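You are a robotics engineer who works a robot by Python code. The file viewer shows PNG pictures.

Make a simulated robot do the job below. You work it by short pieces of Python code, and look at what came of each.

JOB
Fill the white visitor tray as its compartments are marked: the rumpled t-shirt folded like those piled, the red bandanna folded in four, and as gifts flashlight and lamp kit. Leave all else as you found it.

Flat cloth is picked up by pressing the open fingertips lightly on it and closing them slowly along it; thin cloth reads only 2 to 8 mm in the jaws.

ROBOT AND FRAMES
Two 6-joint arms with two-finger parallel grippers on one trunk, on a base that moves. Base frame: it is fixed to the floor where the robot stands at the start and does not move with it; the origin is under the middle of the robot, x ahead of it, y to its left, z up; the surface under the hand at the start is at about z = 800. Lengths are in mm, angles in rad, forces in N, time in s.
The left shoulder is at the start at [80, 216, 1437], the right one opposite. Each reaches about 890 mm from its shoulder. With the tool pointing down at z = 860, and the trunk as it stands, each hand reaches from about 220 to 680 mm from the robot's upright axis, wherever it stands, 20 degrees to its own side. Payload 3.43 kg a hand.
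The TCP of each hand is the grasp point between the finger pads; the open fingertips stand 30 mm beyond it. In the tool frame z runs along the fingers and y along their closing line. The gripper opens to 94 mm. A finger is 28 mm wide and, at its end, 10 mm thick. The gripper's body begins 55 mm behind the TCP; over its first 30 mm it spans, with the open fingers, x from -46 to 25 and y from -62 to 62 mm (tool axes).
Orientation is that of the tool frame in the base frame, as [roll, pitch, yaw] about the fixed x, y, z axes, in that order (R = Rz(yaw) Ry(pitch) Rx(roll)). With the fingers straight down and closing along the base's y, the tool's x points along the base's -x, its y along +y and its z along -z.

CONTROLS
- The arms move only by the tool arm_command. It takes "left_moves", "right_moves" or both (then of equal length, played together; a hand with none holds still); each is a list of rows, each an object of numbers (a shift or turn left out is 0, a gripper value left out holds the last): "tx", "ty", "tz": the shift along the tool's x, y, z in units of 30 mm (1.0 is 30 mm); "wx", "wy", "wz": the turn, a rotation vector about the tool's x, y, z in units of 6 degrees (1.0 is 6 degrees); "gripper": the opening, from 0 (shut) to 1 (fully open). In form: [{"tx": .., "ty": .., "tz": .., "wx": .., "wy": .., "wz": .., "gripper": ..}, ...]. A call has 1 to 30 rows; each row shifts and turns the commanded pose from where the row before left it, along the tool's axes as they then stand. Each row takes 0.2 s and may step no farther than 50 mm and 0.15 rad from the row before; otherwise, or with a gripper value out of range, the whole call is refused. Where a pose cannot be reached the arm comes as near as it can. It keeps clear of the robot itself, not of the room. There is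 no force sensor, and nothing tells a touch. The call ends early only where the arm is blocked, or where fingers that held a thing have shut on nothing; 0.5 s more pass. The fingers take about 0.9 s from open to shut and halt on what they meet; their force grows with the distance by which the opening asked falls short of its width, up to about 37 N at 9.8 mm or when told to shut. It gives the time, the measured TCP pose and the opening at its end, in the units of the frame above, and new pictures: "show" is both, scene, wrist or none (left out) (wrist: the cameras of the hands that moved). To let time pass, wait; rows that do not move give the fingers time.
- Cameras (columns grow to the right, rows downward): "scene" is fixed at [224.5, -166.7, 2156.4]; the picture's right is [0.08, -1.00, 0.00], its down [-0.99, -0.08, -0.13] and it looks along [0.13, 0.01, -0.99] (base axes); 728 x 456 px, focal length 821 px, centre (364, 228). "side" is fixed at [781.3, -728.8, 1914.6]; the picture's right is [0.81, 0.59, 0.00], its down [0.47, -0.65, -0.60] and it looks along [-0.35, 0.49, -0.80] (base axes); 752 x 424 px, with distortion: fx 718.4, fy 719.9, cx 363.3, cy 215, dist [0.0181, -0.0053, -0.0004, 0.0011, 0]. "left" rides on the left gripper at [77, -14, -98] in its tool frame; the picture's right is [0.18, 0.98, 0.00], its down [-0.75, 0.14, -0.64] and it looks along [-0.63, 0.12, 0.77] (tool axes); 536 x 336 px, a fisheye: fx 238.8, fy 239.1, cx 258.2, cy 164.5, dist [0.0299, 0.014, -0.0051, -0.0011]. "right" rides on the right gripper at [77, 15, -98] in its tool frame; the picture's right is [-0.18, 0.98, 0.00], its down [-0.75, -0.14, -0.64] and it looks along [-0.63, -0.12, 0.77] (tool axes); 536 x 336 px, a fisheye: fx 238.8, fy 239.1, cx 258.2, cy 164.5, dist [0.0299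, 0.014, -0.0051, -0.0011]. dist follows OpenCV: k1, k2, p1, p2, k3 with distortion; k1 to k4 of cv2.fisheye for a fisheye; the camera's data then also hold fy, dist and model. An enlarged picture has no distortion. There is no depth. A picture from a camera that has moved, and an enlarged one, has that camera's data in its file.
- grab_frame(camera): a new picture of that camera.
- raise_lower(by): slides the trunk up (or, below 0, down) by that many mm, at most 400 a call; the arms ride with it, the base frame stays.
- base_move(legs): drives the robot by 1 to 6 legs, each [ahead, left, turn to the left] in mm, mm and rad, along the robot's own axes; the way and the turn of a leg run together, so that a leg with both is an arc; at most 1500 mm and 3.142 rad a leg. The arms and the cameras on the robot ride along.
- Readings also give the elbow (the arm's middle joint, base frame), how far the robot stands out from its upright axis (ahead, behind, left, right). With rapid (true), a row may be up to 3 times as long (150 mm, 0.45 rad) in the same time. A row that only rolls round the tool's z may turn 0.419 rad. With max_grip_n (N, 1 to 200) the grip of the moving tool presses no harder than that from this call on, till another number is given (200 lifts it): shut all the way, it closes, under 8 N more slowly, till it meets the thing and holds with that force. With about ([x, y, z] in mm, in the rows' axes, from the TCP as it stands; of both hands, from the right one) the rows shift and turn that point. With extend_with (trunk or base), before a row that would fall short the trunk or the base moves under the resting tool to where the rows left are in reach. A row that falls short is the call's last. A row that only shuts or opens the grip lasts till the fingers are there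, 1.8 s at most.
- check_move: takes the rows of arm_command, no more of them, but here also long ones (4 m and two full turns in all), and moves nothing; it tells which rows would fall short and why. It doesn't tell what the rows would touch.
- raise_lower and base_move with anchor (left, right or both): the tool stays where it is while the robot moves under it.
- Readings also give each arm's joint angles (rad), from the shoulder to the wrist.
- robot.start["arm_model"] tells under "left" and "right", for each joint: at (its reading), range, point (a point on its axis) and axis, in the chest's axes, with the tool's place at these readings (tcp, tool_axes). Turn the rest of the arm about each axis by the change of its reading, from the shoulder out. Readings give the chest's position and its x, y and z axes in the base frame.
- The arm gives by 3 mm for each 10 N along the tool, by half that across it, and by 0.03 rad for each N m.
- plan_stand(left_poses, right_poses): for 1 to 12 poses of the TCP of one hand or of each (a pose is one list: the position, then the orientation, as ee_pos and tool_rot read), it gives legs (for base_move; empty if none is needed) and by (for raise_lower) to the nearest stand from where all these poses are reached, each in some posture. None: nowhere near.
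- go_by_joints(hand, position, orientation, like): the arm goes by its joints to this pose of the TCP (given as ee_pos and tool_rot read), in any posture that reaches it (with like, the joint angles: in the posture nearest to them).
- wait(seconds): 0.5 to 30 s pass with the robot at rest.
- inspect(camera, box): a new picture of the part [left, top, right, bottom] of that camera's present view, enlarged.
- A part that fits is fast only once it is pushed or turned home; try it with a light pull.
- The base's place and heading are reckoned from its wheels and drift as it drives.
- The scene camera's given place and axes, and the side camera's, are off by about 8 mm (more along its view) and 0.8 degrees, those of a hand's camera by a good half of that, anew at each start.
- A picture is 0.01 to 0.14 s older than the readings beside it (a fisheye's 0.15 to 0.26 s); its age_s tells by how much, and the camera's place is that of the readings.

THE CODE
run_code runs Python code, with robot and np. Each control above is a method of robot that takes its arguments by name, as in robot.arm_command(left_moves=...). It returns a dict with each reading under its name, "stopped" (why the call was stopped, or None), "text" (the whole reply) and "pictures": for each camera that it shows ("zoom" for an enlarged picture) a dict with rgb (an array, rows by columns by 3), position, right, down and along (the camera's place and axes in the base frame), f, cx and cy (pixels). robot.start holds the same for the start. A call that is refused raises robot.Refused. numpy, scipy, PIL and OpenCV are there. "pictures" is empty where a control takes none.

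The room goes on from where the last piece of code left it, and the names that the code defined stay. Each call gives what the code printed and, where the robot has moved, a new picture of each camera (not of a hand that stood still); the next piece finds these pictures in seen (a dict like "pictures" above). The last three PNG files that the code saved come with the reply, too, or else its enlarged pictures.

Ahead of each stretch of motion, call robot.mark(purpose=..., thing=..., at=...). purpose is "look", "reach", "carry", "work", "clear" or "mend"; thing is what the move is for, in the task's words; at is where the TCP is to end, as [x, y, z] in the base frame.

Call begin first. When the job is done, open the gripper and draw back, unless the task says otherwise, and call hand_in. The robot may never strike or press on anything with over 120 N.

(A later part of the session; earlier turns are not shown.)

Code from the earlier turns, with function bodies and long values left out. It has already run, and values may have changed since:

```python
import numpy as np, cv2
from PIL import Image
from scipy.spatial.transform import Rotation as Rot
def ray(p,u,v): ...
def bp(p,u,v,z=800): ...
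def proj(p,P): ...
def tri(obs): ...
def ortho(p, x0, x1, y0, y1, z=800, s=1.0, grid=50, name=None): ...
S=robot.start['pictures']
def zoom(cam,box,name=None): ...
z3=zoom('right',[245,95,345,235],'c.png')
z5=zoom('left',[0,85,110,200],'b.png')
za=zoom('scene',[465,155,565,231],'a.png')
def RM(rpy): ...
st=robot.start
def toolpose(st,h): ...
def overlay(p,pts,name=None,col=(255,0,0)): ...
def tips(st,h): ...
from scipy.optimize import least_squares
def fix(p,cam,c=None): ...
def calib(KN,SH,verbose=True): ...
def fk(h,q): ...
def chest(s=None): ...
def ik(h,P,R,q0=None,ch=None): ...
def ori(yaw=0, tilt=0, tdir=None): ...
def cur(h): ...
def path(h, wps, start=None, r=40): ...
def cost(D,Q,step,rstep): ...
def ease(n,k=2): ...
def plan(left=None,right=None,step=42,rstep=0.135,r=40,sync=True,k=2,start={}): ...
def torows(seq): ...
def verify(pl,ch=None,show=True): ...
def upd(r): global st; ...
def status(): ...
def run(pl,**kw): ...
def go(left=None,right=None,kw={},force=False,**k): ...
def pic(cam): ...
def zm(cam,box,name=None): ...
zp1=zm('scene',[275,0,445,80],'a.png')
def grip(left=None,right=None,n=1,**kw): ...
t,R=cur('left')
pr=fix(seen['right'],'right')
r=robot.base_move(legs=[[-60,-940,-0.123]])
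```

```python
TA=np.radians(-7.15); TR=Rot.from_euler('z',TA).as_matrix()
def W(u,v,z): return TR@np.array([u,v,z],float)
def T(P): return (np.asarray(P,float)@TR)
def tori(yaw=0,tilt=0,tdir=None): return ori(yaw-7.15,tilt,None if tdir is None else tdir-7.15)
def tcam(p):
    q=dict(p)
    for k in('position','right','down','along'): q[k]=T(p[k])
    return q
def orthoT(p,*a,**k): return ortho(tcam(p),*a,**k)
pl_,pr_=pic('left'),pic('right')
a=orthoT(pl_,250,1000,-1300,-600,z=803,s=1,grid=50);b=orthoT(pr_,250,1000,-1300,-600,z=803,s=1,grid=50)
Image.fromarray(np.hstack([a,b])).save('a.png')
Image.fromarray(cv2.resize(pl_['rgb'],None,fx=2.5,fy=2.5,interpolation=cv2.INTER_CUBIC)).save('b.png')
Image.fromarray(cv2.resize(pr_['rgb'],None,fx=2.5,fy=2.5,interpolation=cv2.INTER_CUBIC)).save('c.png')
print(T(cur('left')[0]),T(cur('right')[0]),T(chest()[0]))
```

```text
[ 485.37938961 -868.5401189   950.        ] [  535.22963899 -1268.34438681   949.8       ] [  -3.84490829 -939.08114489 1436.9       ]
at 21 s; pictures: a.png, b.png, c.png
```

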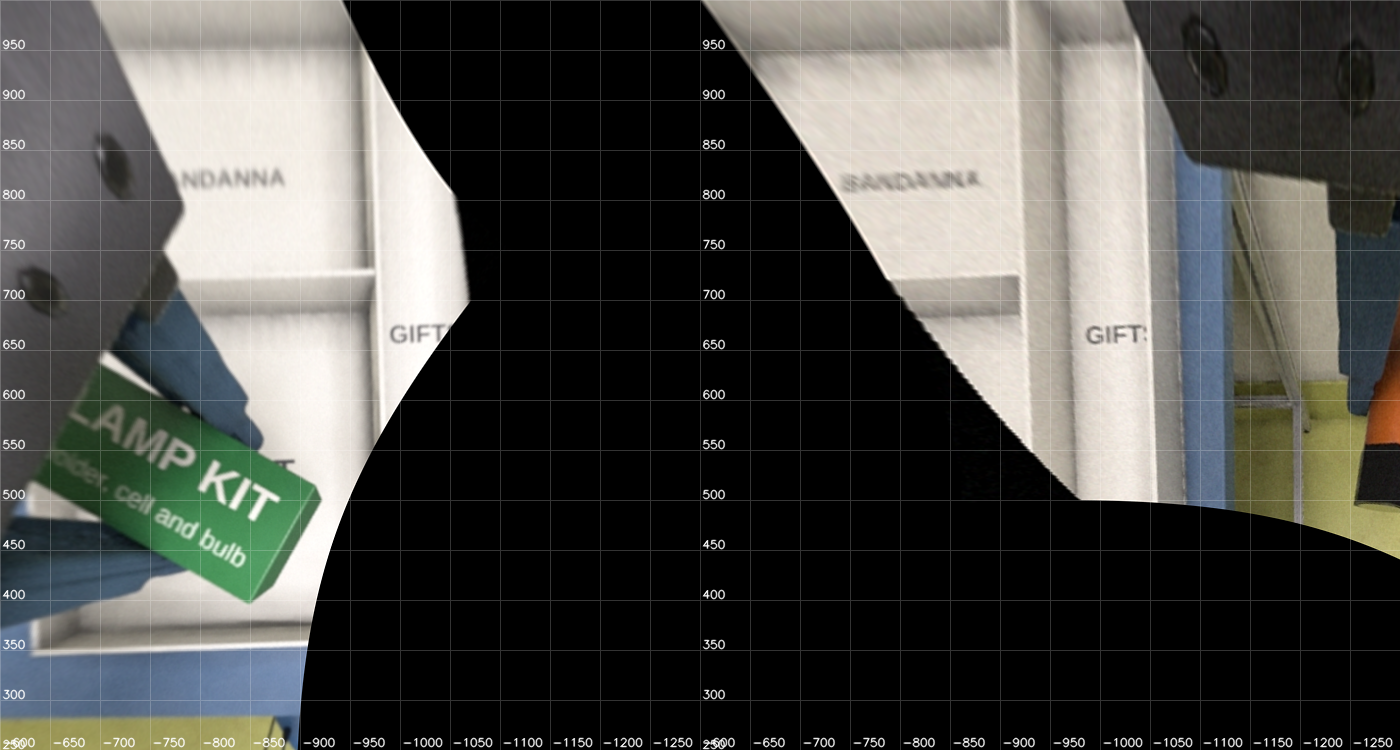

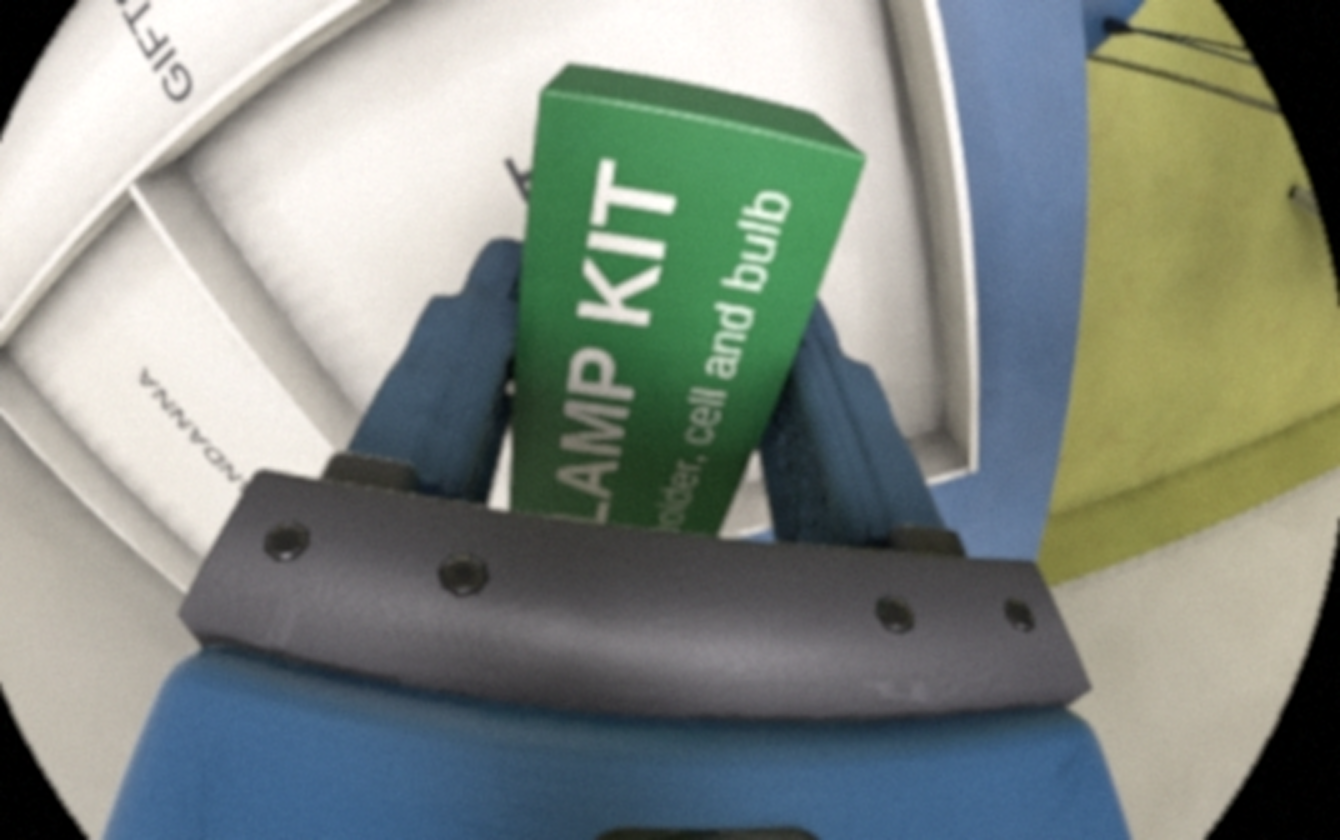

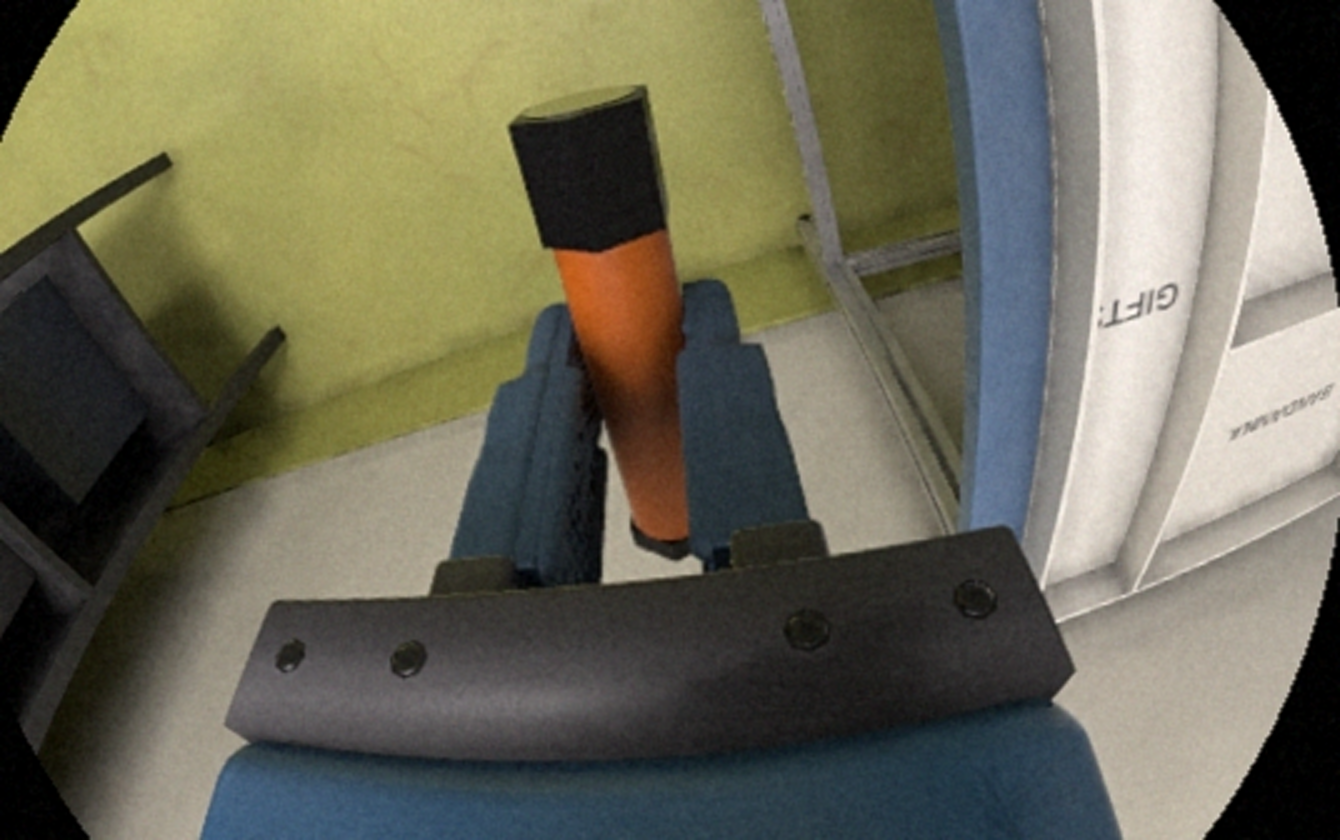

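```python
def f25(u,v): return ((u+.5)/2.5-.5,(v+.5)/2.5-.5)
X,e=tri([(pl_,*f25(131,188)),(pr_,*f25(1231,347))]); print('T top',T(X),e)
X,e=tri([(pl_,*f25(188,92)),(pr_,*f25(1176,298))]); print('G',T(X),e)
X,e=tri([(pl_,*f25(141,370)),(pr_,*f25(1229,440))]); print('A',T(X),e)
X,e=tri([(pl_,*f25(186,170)),(pr_,*f25(1186,370))]); print('T floor',T(X),e)
for z in(835,):
    a=orthoT(pl_,300,1000,-1150,-600,z=z,s=1.2,grid=50);b=orthoT(pr_,300,1000,-1150,-600,z=z,s=1.2,grid=50)
    Image.fromarray(np.hstack([a,b])).save('a.png')
for p,q in [(pl_,(974,472)),(pl_,(933,5)),(pl_,(131,188)),(pl_,(370,0)),(pr_,(1095,5)),(pr_,(1101,250)),(pr_,(1047,585)),(pr_,(1268,100)),(pr_,(1136,591)),(pr_,(1339,492))]:
    print(T(bp(p,*f25(*q),835)).round(1))
```

```text
T top [ 684.38064171 -967.09567566  841.0121585 ] [1.8816959767607477, 1.8816959767605395]
G [ 662.94917267 -990.75159674  806.19143375] [2.05650719905206, 2.0565071990519366]
A [ 819.28070974 -884.16515975  806.48008033] [2.021243336713685, 2.021243336713718]
T floor [ 713.47945628 -964.54855527  798.505218  ] [15.264199484442413, 15.264199484442702]
[ 361.8 -671.5  835. ]
[ 370.  -909.7  835. ]
[ 693.8 -968.2  835. ]
[ 549.2 -973.   835. ]
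[  494.7 -1080.4   835. ]
[  601.5 -1075.5   835. ]
[  891. -1060.   835.]
[ 541.6 -971.9  835. ]
[ 965.  -949.8  835. ]
[ 950.7 -670.6  835. ]
at 21 s; pictures: a.png
```

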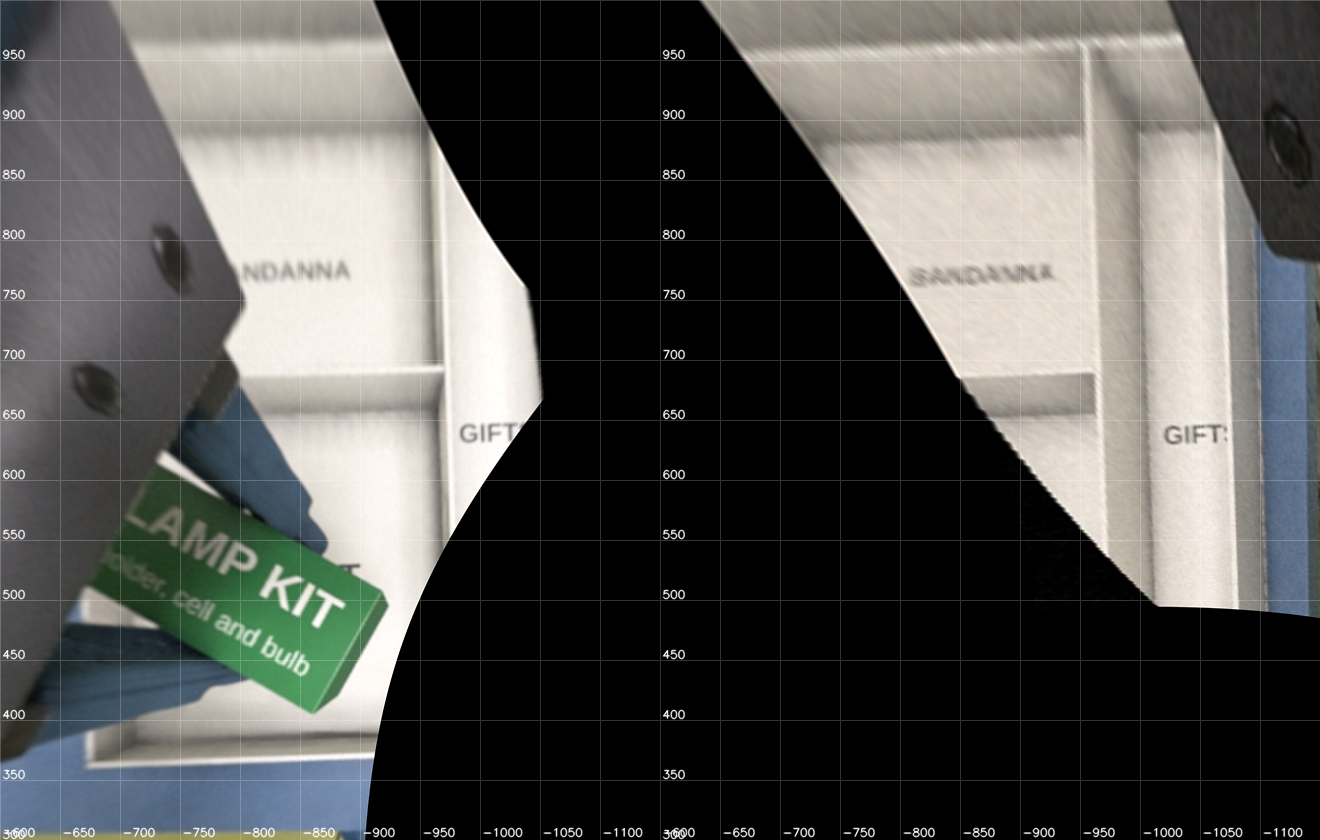

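```python
robot.mark(purpose='carry',thing='flashlight',at=[float(x) for x in W(600,-1026,840)])
go(right=[(W(600,-1026,935),tori(2.3)),(W(600,-1026,885),None)],left=[(W(470,-850,945),tori(10)),(W(465,-850,935),tori(2.3))])
pl_,pr_=pic('left'),pic('right')
a=orthoT(pl_,340,800,-1150,-850,z=840,s=2,grid=50);b=orthoT(pr_,340,800,-1150,-850,z=840,s=2,grid=50)
Image.fromarray(np.hstack([a,b])).save('a.png')
```

```text
left at [ 355.7 -900.   935.2] err [0.1 1.3 0.2] rot err 0.004 w 57.4
right at [  467.3 -1091.    885.4] err [-0.3  1.7  0.4] rot err 0.004 w 23.1
at 24 s; pictures: scene, right, left, side, a.png
```

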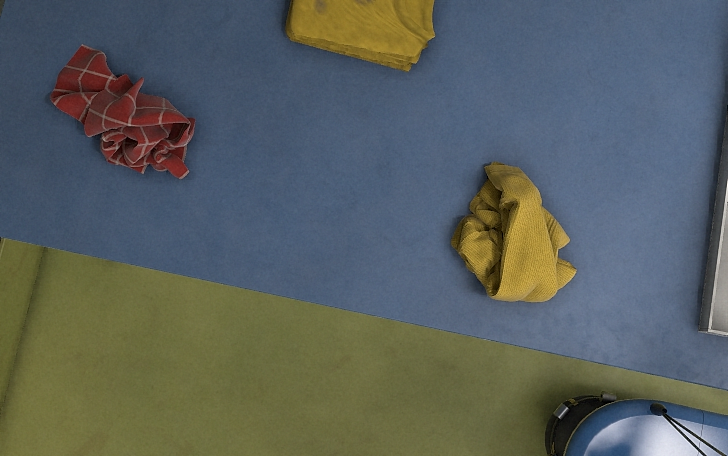

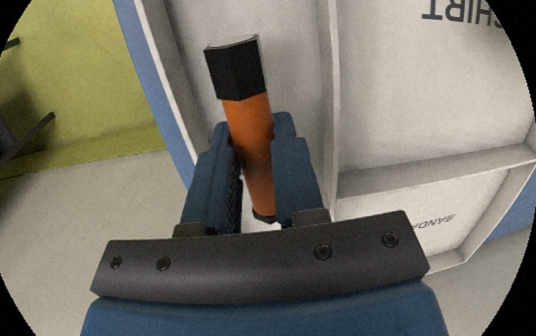

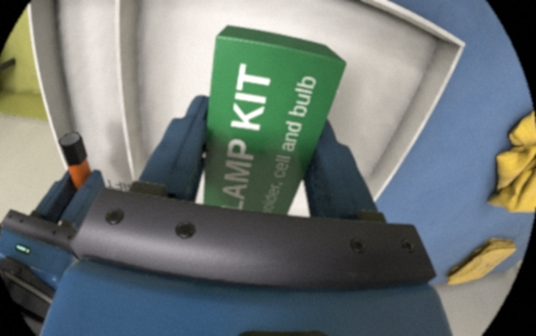

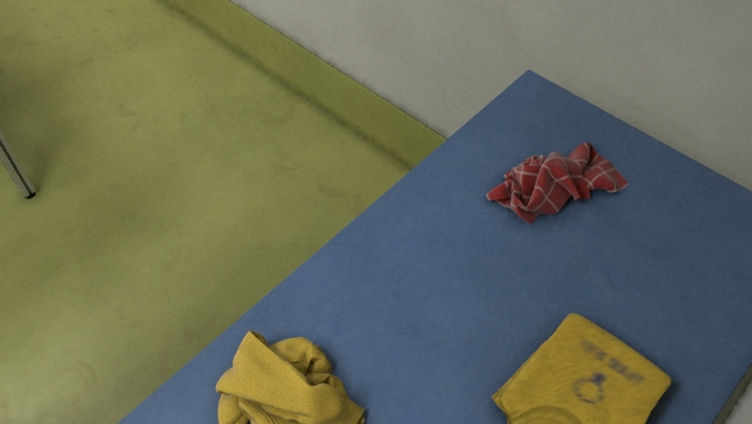

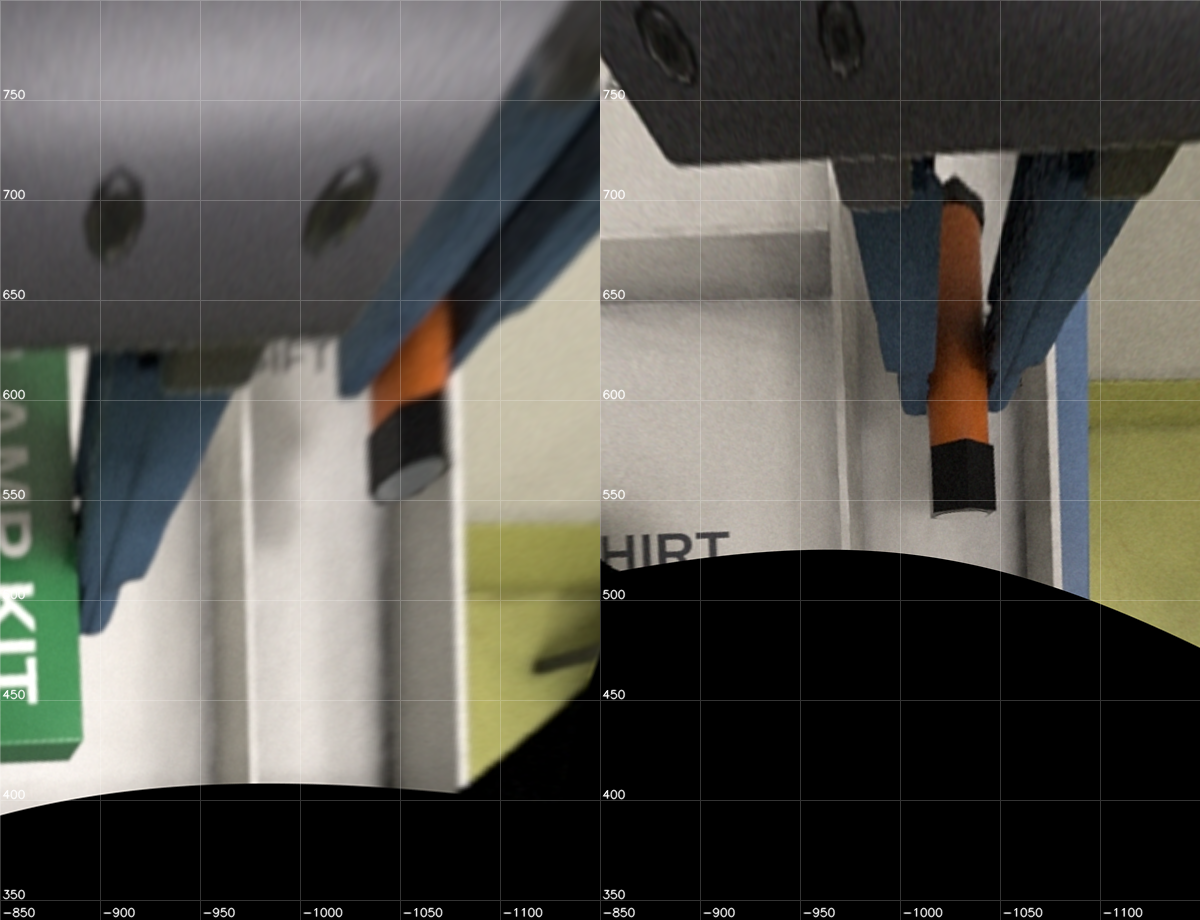

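```python
go(right=[(W(600,-1023.5,839.5),tori(2.3))],step=22)
robot.mark(purpose='clear',thing='flashlight',at=[float(x) for x in W(480,-1260,930)])
grip(right=0.5,max_grip_n=200)
robot.mark(purpose='carry',thing='lamp kit',at=[float(x) for x in W(458,-1028.5,840)])
go(right=[(W(598,-1026,925),None),(W(520,-1200,935),None),(W(480,-1260,930),tori(0))],
   left=[(W(465,-855,935),None),(W(458,-1000,930),None),(W(458,-1028.5,895),tori(2.3))])
pl_,pr_=pic('left'),pic('right')
a=orthoT(pl_,340,700,-1150,-850,z=840,s=2,grid=50);b=orthoT(pr_,340,700,-1150,-850,z=840,s=2,grid=50)
Image.fromarray(np.hstack([a,b])).save('a.png'); print(T(cur('left')[0]))
```

```text
right at [  468.  -1090.5   839.3] err [ 0.1 -0.3 -0.2] rot err 0.007 w 23.1
grip None 57.4 46.9 [355.8, -900.0, 935.1] [468.4, -1090.5, 840.0]
left at [  326.  -1077.6   894.4] err [-0.4 -0.1 -0.6] rot err 0.005 w 57.4
right at [  319.6 -1310.8   930.5] err [ 0.2 -0.9  0.5] rot err 0.004 w 46.9
[  457.59099834 -1028.6438831    894.4       ]
at 28 s; pictures: scene, right, left, side, a.png
```

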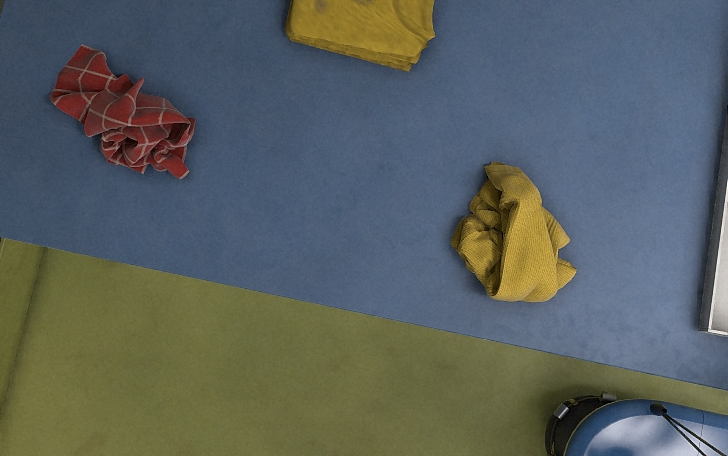

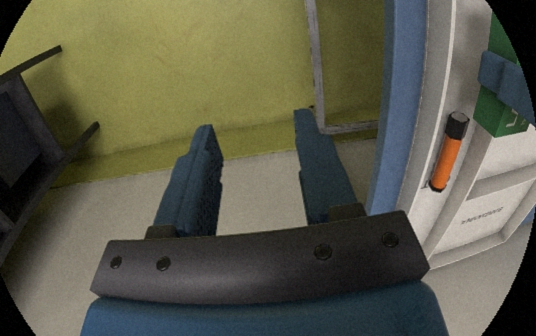

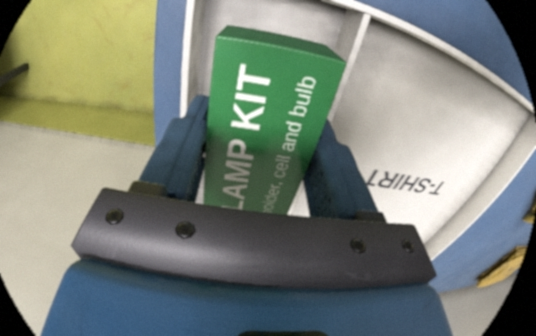

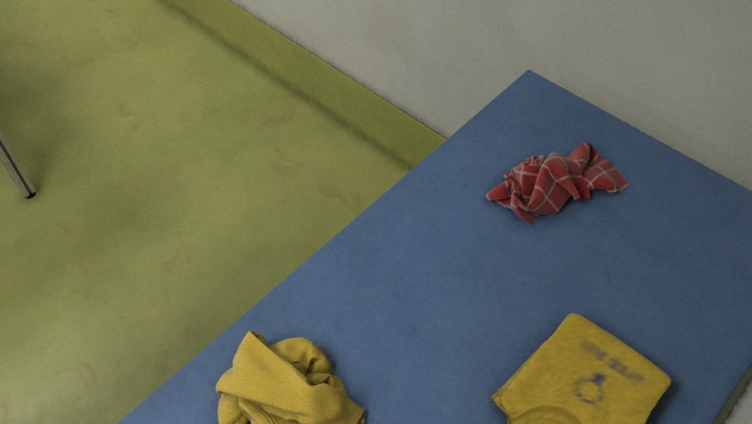

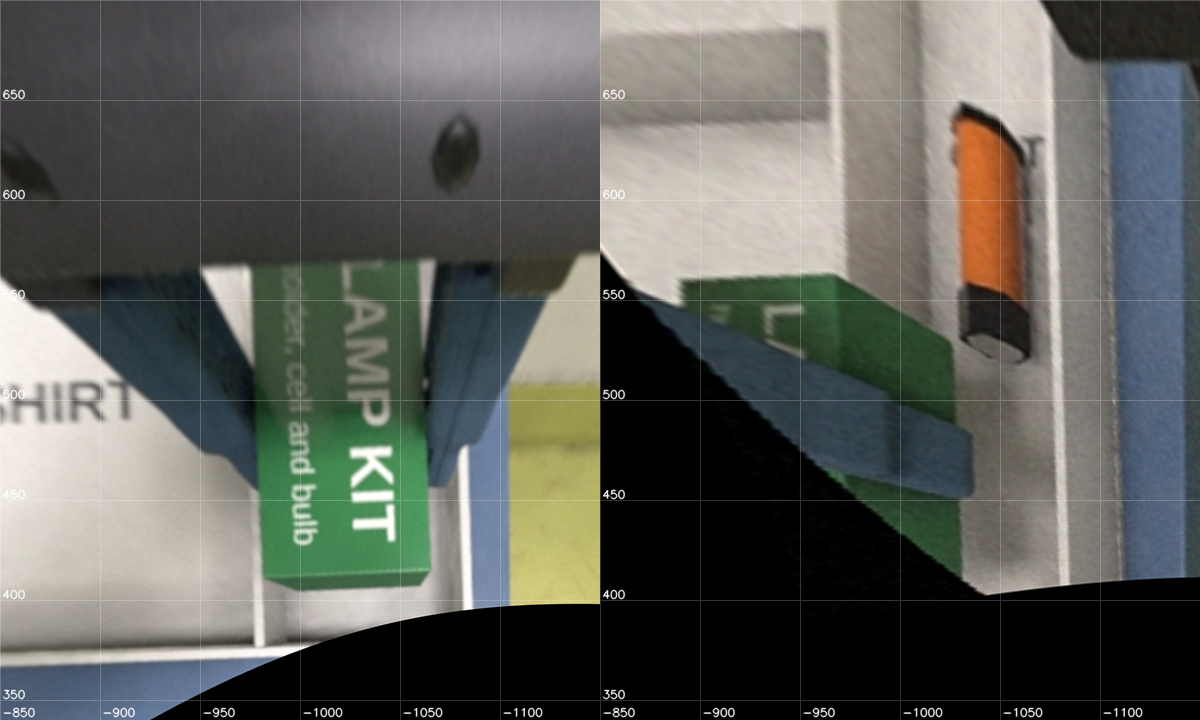

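```python
go(left=[(W(458,-1029.3,840),tori(2.3))],step=22)
robot.mark(purpose='clear',thing='lamp kit',at=[float(x) for x in W(458,-1029,905)])
grip(left=0.71)
go(left=[(W(458,-1029.3,905),None)],step=30)
```

```text
left at [  326.9 -1078.4   840.7] err [ 0.6 -0.1  0.7] rot err 0.006 w 57.4
grip None 67.3 46.9 [327.0, -1078.1, 840.3] [320.0, -1310.4, 930.4]
left at [  325.6 -1078.1   905.6] err [-0.7  0.2  0.6] rot err 0.002 w 67.3
at 32 s; pictures: scene, left, side
```

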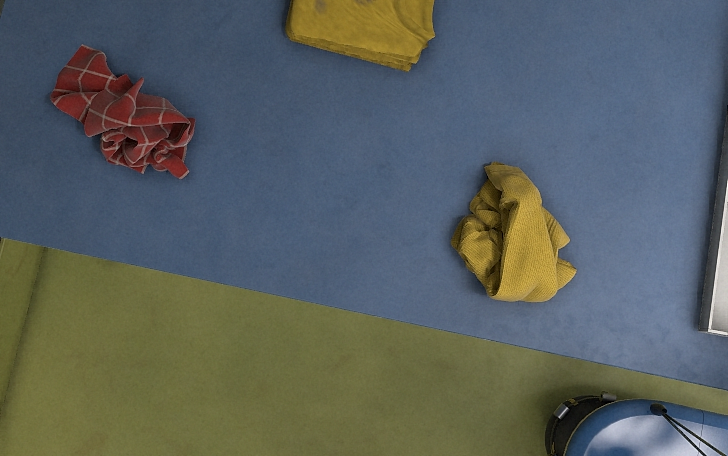

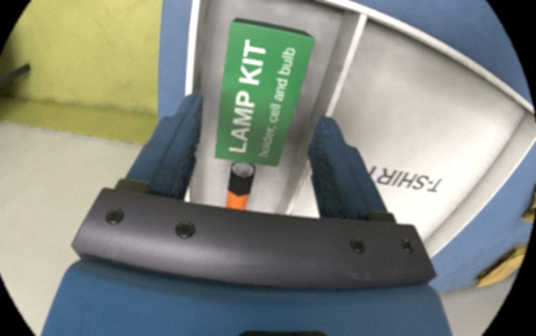

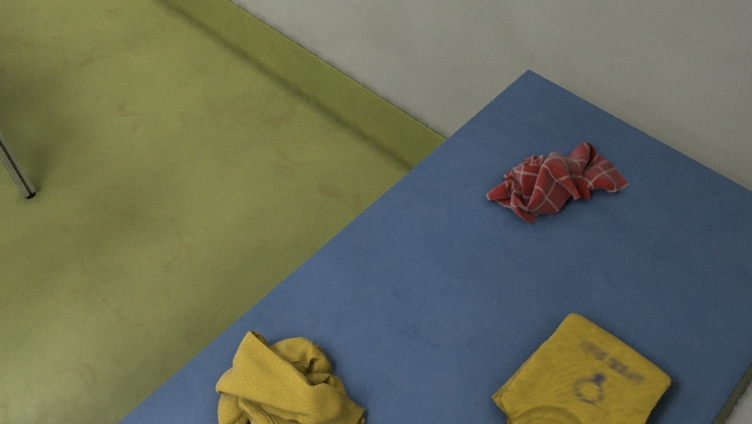

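```python
zP=zm('side',[480,300,690,424]); zP2=zm('scene',[275,0,445,80])
a=orthoT(zP,660,940,-220,120,z=832,s=2,grid=50); b=orthoT(zP2,660,940,-220,120,z=832,s=2,grid=50)
c=orthoT(fix(z3,'right'),660,940,-220,120,z=832,s=2,grid=50); d=orthoT(fix(z5,'left'),660,940,-220,120,z=832,s=2,grid=50)
Image.fromarray(np.vstack([np.hstack([a,b]),np.hstack([c,d])])).save('a.png')
def mosaic(cam,box,k=4,fixit=True):
    # enlarged tiles merged into one pinhole picture (scene camera)
    p0=pic(cam); H,Wd=p0['rgb'].shape[:2]; x0,y0,x1,y1=box
    tw,th=Wd/k,H/k; nx=int(np.ceil((x1-x0)/(tw-4))); ny=int(np.ceil((y1-y0)/(th-4)))
    out=np.zeros((int((y1-y0)*k),int((x1-x0)*k),3),np.uint8)
    q=dict(p0); q.pop('model',None); q.pop('dist',None); q['f']=p0['f']*k; q['fy']=q['f']; q['cx']=(p0['cx']-x0)*k; q['cy']=(p0['cy']-y0)*k
    U,V=np.meshgrid(np.arange(out.shape[1]),np.arange(out.shape[0]))
    for i in range(nx):
        for j in range(ny):
            a=min(max(x0+i*(tw-4)-1,0),Wd-tw); b=min(max(y0+j*(th-4)-1,0),H-th)
            z=zm(cam,[a,b,a+tw,b+th])
            u=((U-q['cx'])/q['f']*z['f']+z['cx']).astype(np.float32); v=((V-q['cy'])/q['f']*z['f']+z['cy']).astype(np.float32)
            m=(u>=0)&(v>=0)&(u<=z['rgb'].shape[1]-1)&(v<=z['rgb'].shape[0]-1)
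            out[m]=cv2.remap(np.ascontiguousarray(z['rgb']),u,v,cv2.INTER_LINEAR)[m]
    q['rgb']=out; return q
m=mosaic('scene',[440,150,590,310],k=6)
def enh(im,g=1.0):
    lab=cv2.cvtColor(im,cv2.COLOR_RGB2LAB); lab[...,0]=cv2.createCLAHE(2.5,(4,4)).apply(lab[...,0]); return cv2.cvtColor(lab,cv2.COLOR_LAB2RGB)
Image.fromarray(enh(orthoT(m,320,600,-520,-230,z=825,s=3.6,grid=50))).save('b.png')
m2=mosaic('side',[205,320,375,424],k=6); Image.fromarray(enh(m2['rgb'])).save('c.png')
```

```text
at 32 s; pictures: a.png, b.png, c.png
```

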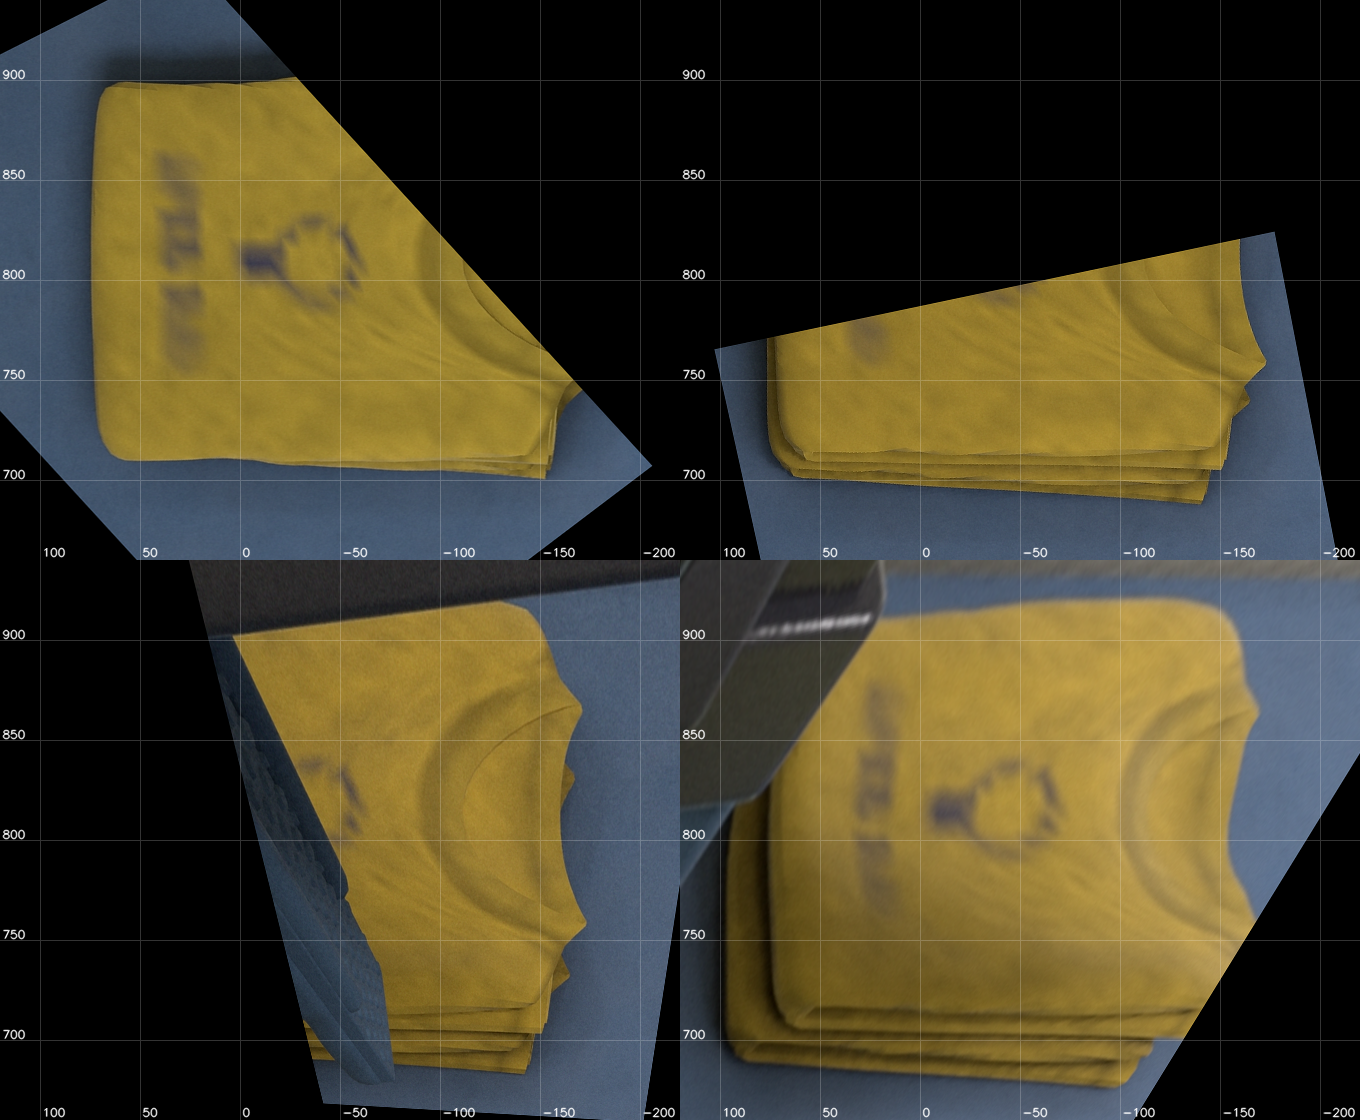

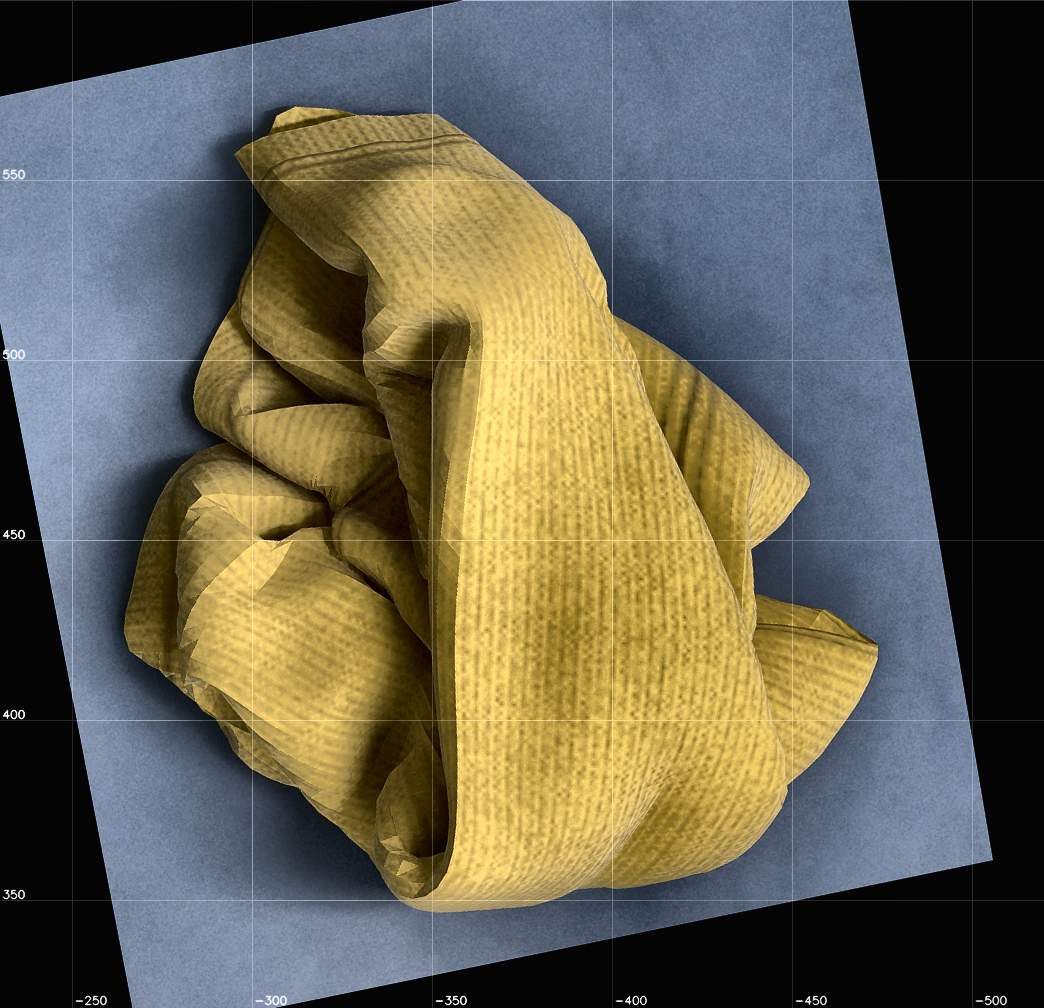

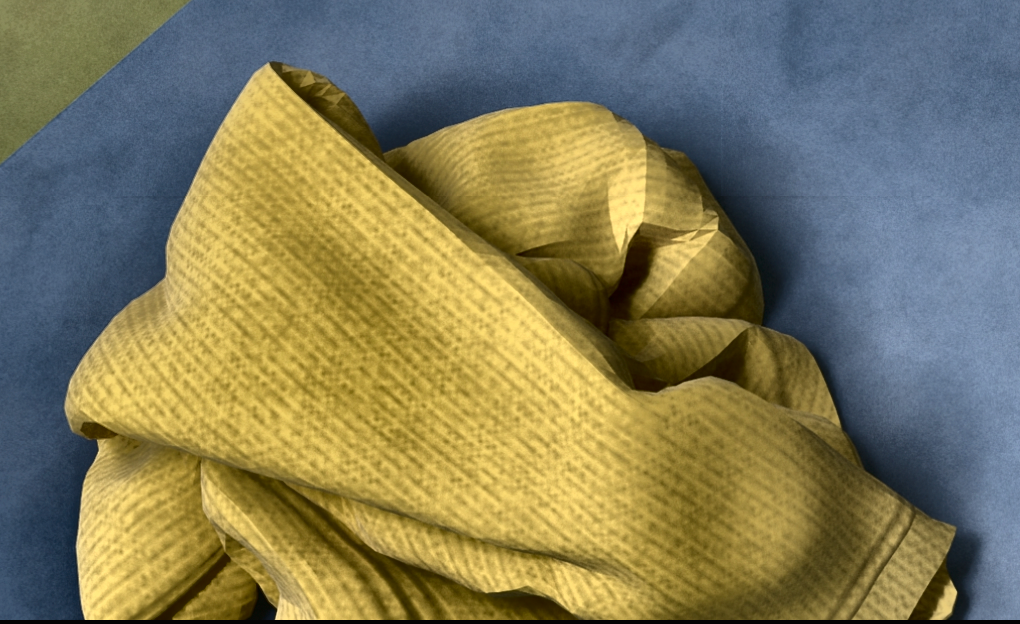

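```python
robot.mark(purpose='reach',thing='rumpled t-shirt',at=[float(x) for x in W(555,-240,945)])
go(left=[(W(470,-1000,935),None,0.7),(W(521,-829,945),tori(0),0.7)])
r=robot.base_move(legs=[[33,589,0.002]]); upd(r); status(); print(T(cur('left')[0]),T(cur('right')[0]),T(chest()[0]))
```

```text
left at [ 414.1 -887.9  945.1] err [ 0.3 -0.5  0.1] rot err 0.006 w 67.3
left [ 514.4 -320.5  944.9] z [ 0. -0. -1.] y [ 0.12  0.99 -0.  ] w 67.3 q [-0.237, 0.298, 0.0, 1.539, 0.0, -1.836, 0.234]
right [ 425.5 -744.6  930.1] z [-0.  0. -1.] y [0.11 0.99 0.  ] w 46.9 q [0.26, 0.185, 0.0, 1.653, 0.0, -1.84, -0.264]
t 37.7 base [-19.4, -372.0, -0.115] chest [-20.1, -369.8, 1436.9]
[ 550.29167246 -253.98166315  944.9       ] [ 514.86961118 -685.84888531  930.1       ] [  26.08434914 -369.42611809 1436.9       ]
at 38 s; pictures: scene, right, left, side
```

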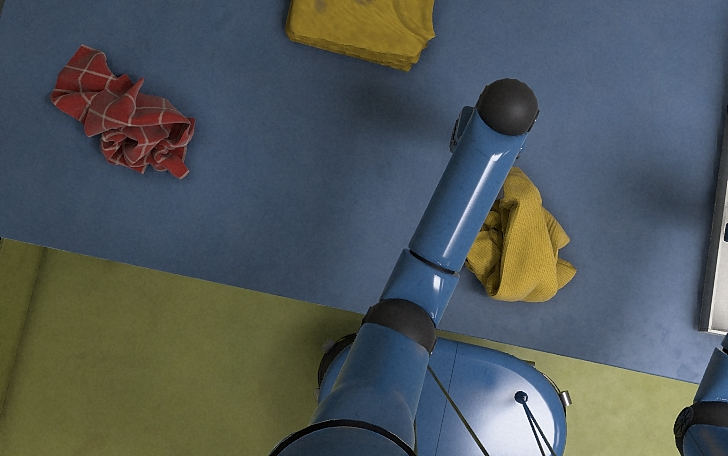

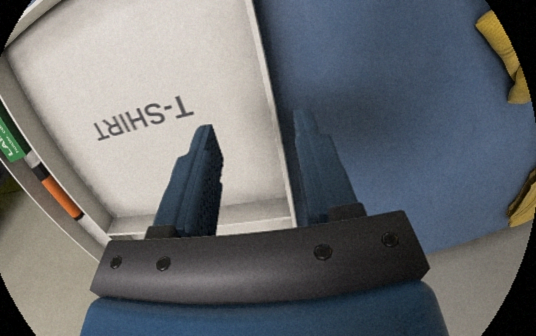

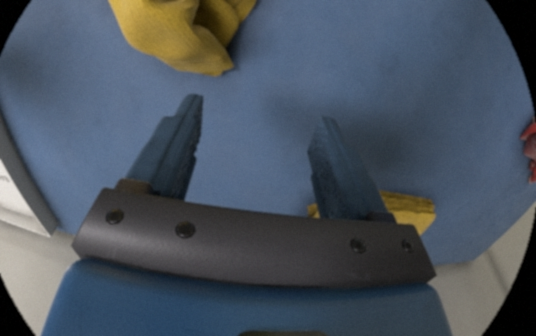

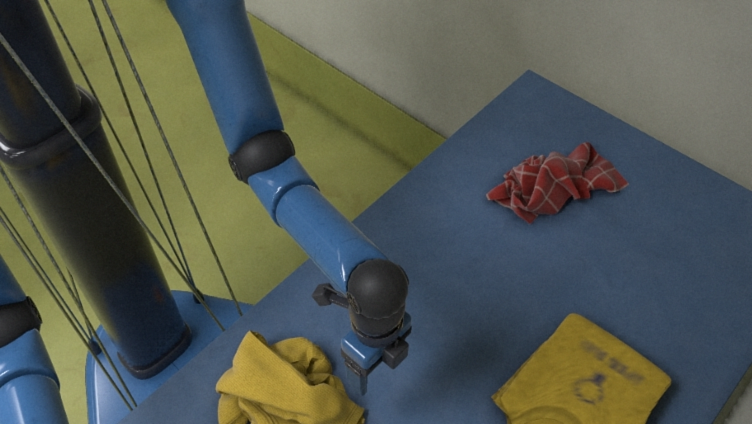

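```python
zA=zm('left',[150,0,270,100],'a.png')
zB=zm('side',[320,330,430,424]); zC=zm('left',[300,170,450,240]); 
Image.fromarray(np.vstack([overlay(zB,tips(st,'left')),cv2.copyMakeBorder(zC['rgb'],0,0,0,752-536,cv2.BORDER_CONSTANT)])).save('b.png')
pl_,pr_=pic('left'),pic('right'); ps=pic('scene')
a=orthoT(pr_,330,750,-900,-550,z=840,s=1.8,grid=50);b=orthoT(fix(S['scene'],'scene'),330,750,-900,-550,z=840,s=1.8,grid=50)
Image.fromarray(np.hstack([a,b])).save('c.png')
print(T([519.1,-363.5,812]), proj(zA,[519.1,-363.5,812]), proj(zC,[674.8,-226.1,806.2]))
```

```text
[ 560.30722215 -296.06228535  812.        ] [325.22135856 416.84821856] [ 46.41967287 197.09931827]
at 38 s; pictures: a.png, b.png, c.png
```

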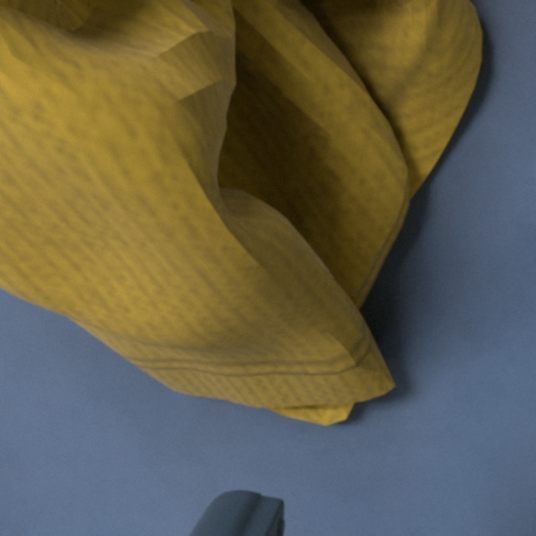

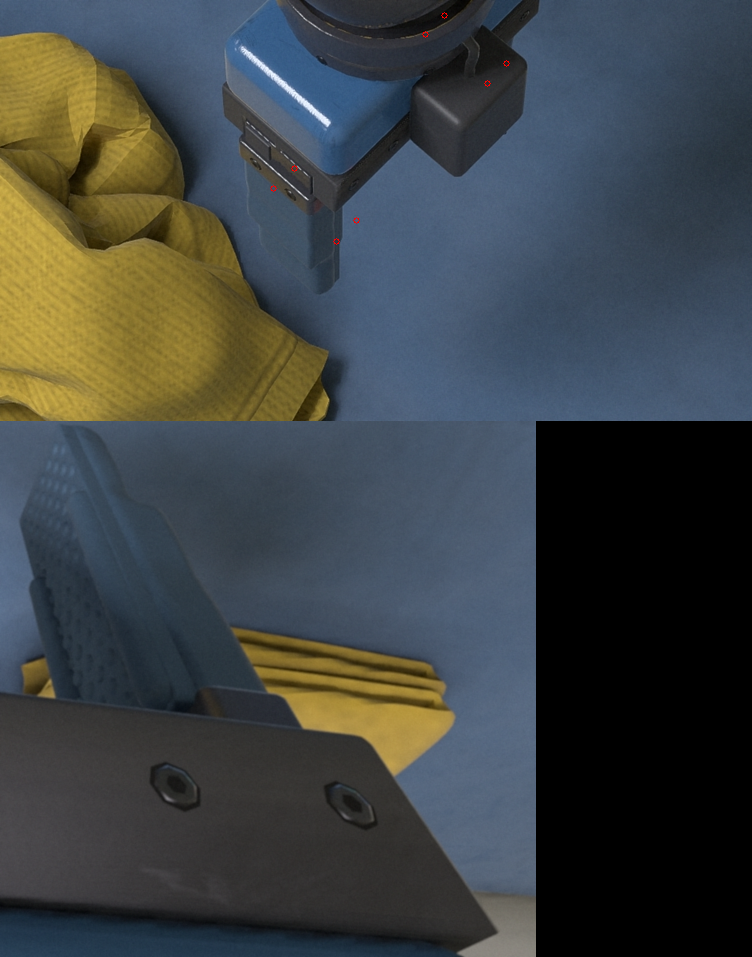

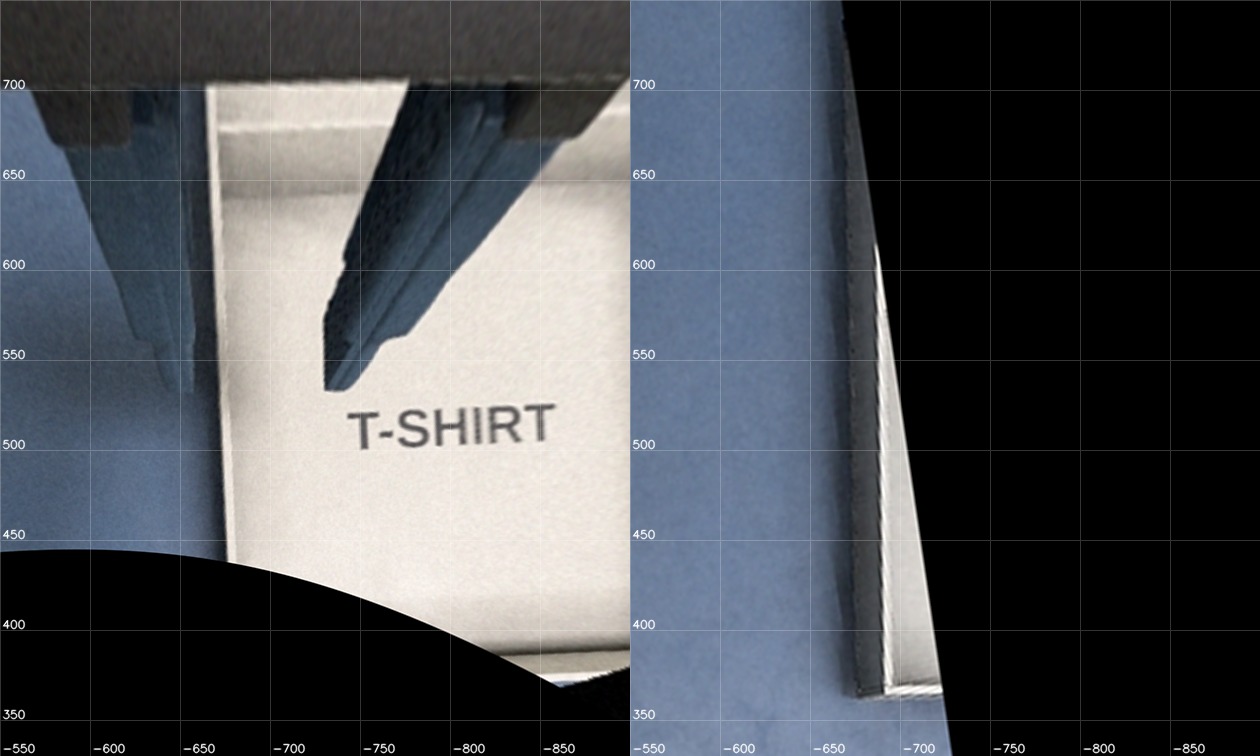

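```python
DR=np.zeros(3)   # told = Rz(DR[2]) true + DR[:2]
fix0=fix if 'fix0' not in globals() else fix0
def tell(P,d=None):
    d=DR if d is None else d
    return Rot.from_euler('z',d[2]).as_matrix()@np.asarray(P,float)+[d[0],d[1],0]
def untell(P,d=None):
    d=DR if d is None else d
    return Rot.from_euler('z',-d[2]).as_matrix()@(np.asarray(P,float)-[d[0],d[1],0])
# From here on all my coordinates are TRUE room coordinates: hand poses and hand cameras are mapped back by the drift
def fix(p,cam,c=None):
    q=fix0(p,cam,c); q['told']={k:np.array(q[k]) for k in('position','right','down','along')}
    if cam in('left','right'):
        Rz=Rot.from_euler('z',-DR[2]).as_matrix(); q['position']=untell(q['position'])
        for k in('right','down','along'): q[k]=Rz@q[k]
    return q
def toldcam(p):
    q=dict(p); q.update(p.get('told',{})); return q
def cur(h):
    t,R=toolpose(st,h); return untell(t),Rot.from_euler('z',-DR[2]).as_matrix()@R
def chest(s=None):
    s=s or st; return untell(s['chest position']),Rot.from_euler('z',-DR[2]).as_matrix()@np.array(s['chest axes'],float).T
def tips(st_,h):
    t,R=cur(h); w=st[h+'_gripper_width']/2
    return [t+R@np.array([x,s*(w+1.3+d),30]) for s in(-1,1) for x in(-14,14) for d in (0,9)]
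def register(wobs,fobs=[],lines=[]):
    global DR
    def f(d):
        r=[]
        for P,p,u,v in wobs:
            q=toldcam(p); Pt=tell(P,d); r+=list((proj(q,Pt)-[u,v])/q['f']*np.linalg.norm(Pt-q['position']))
        for Pt,p,u,v in fobs:
            P=untell(Pt,d); r+=list((proj(p,P)-[u,v])/p['f']*np.linalg.norm(P-p['position']))
        r.append((d[2]-DR[2])/0.01)
        return np.array(r)
    s=least_squares(f,DR,x_scale=[1,1,.002],loss='soft_l1'); DR=s.x; print('drift',DR.round(4),s.fun.round(1))
t,R=toolpose(st,'left')
pileL=bp(zp1,64,171,803); print(T(pileL))
zD=zm('left',[0,150,90,260]); zE=zm('right',[460,0,536,120])
Image.fromarray(np.hstack([zD['rgb'],zE['rgb']])).save('a.png')
register([([519.1,-363.5,812],zA,395,386),(pileL,zC,433,242)],[(t+R@np.array([-14,-(33.65+1.3+9),30]),zB,326,298)])
pr_=pic('right');pl_=pic('left')
a=orthoT(pr_,330,750,-900,-550,z=840,s=1.8,grid=50);b=orthoT(fix(S['scene'],'scene'),330,750,-900,-550,z=840,s=1.8,grid=50)
Image.fromarray(np.hstack([a,b])).save('c.png')
zA=zm('left',[150,0,270,100])
for n,o in dict(corner=[(zA,395,386),(fix(za,'scene'),180,72)],low=[(zA,330,425),(fix(za,'scene'),246,40)],hemfold=[(zA,178,391),(fix(za,'scene'),386,74)],notch=[(zA,220,190),(fix(za,'scene'),287,217)],st=[(zA,357,365),(fix(za,'scene'),214,96)]).items():
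    X,e=tri(o); print(n,T(X).round(1),np.round(e,1))
```

```text
[712.40966183  67.9411282  803.        ]
drift [-21.9124  -0.5057   0.0361] [ 0.2 -0.1 -1.2 -4.5 -1.1  0.5  3.6]
corner [ 559.7 -296.3  814.9] [0.3 0.3]
low [ 573.9 -313.1  809.6] [0.5 0.5]
hemfold [ 574.8 -355.1  799.6] [0.1 0.1]
notch [ 516.7 -326.7  860.8] [0.4 0.4]
st [ 551.1 -304.6  832.1] [0.4 0.4]
at 38 s; pictures: a.png, c.png
```

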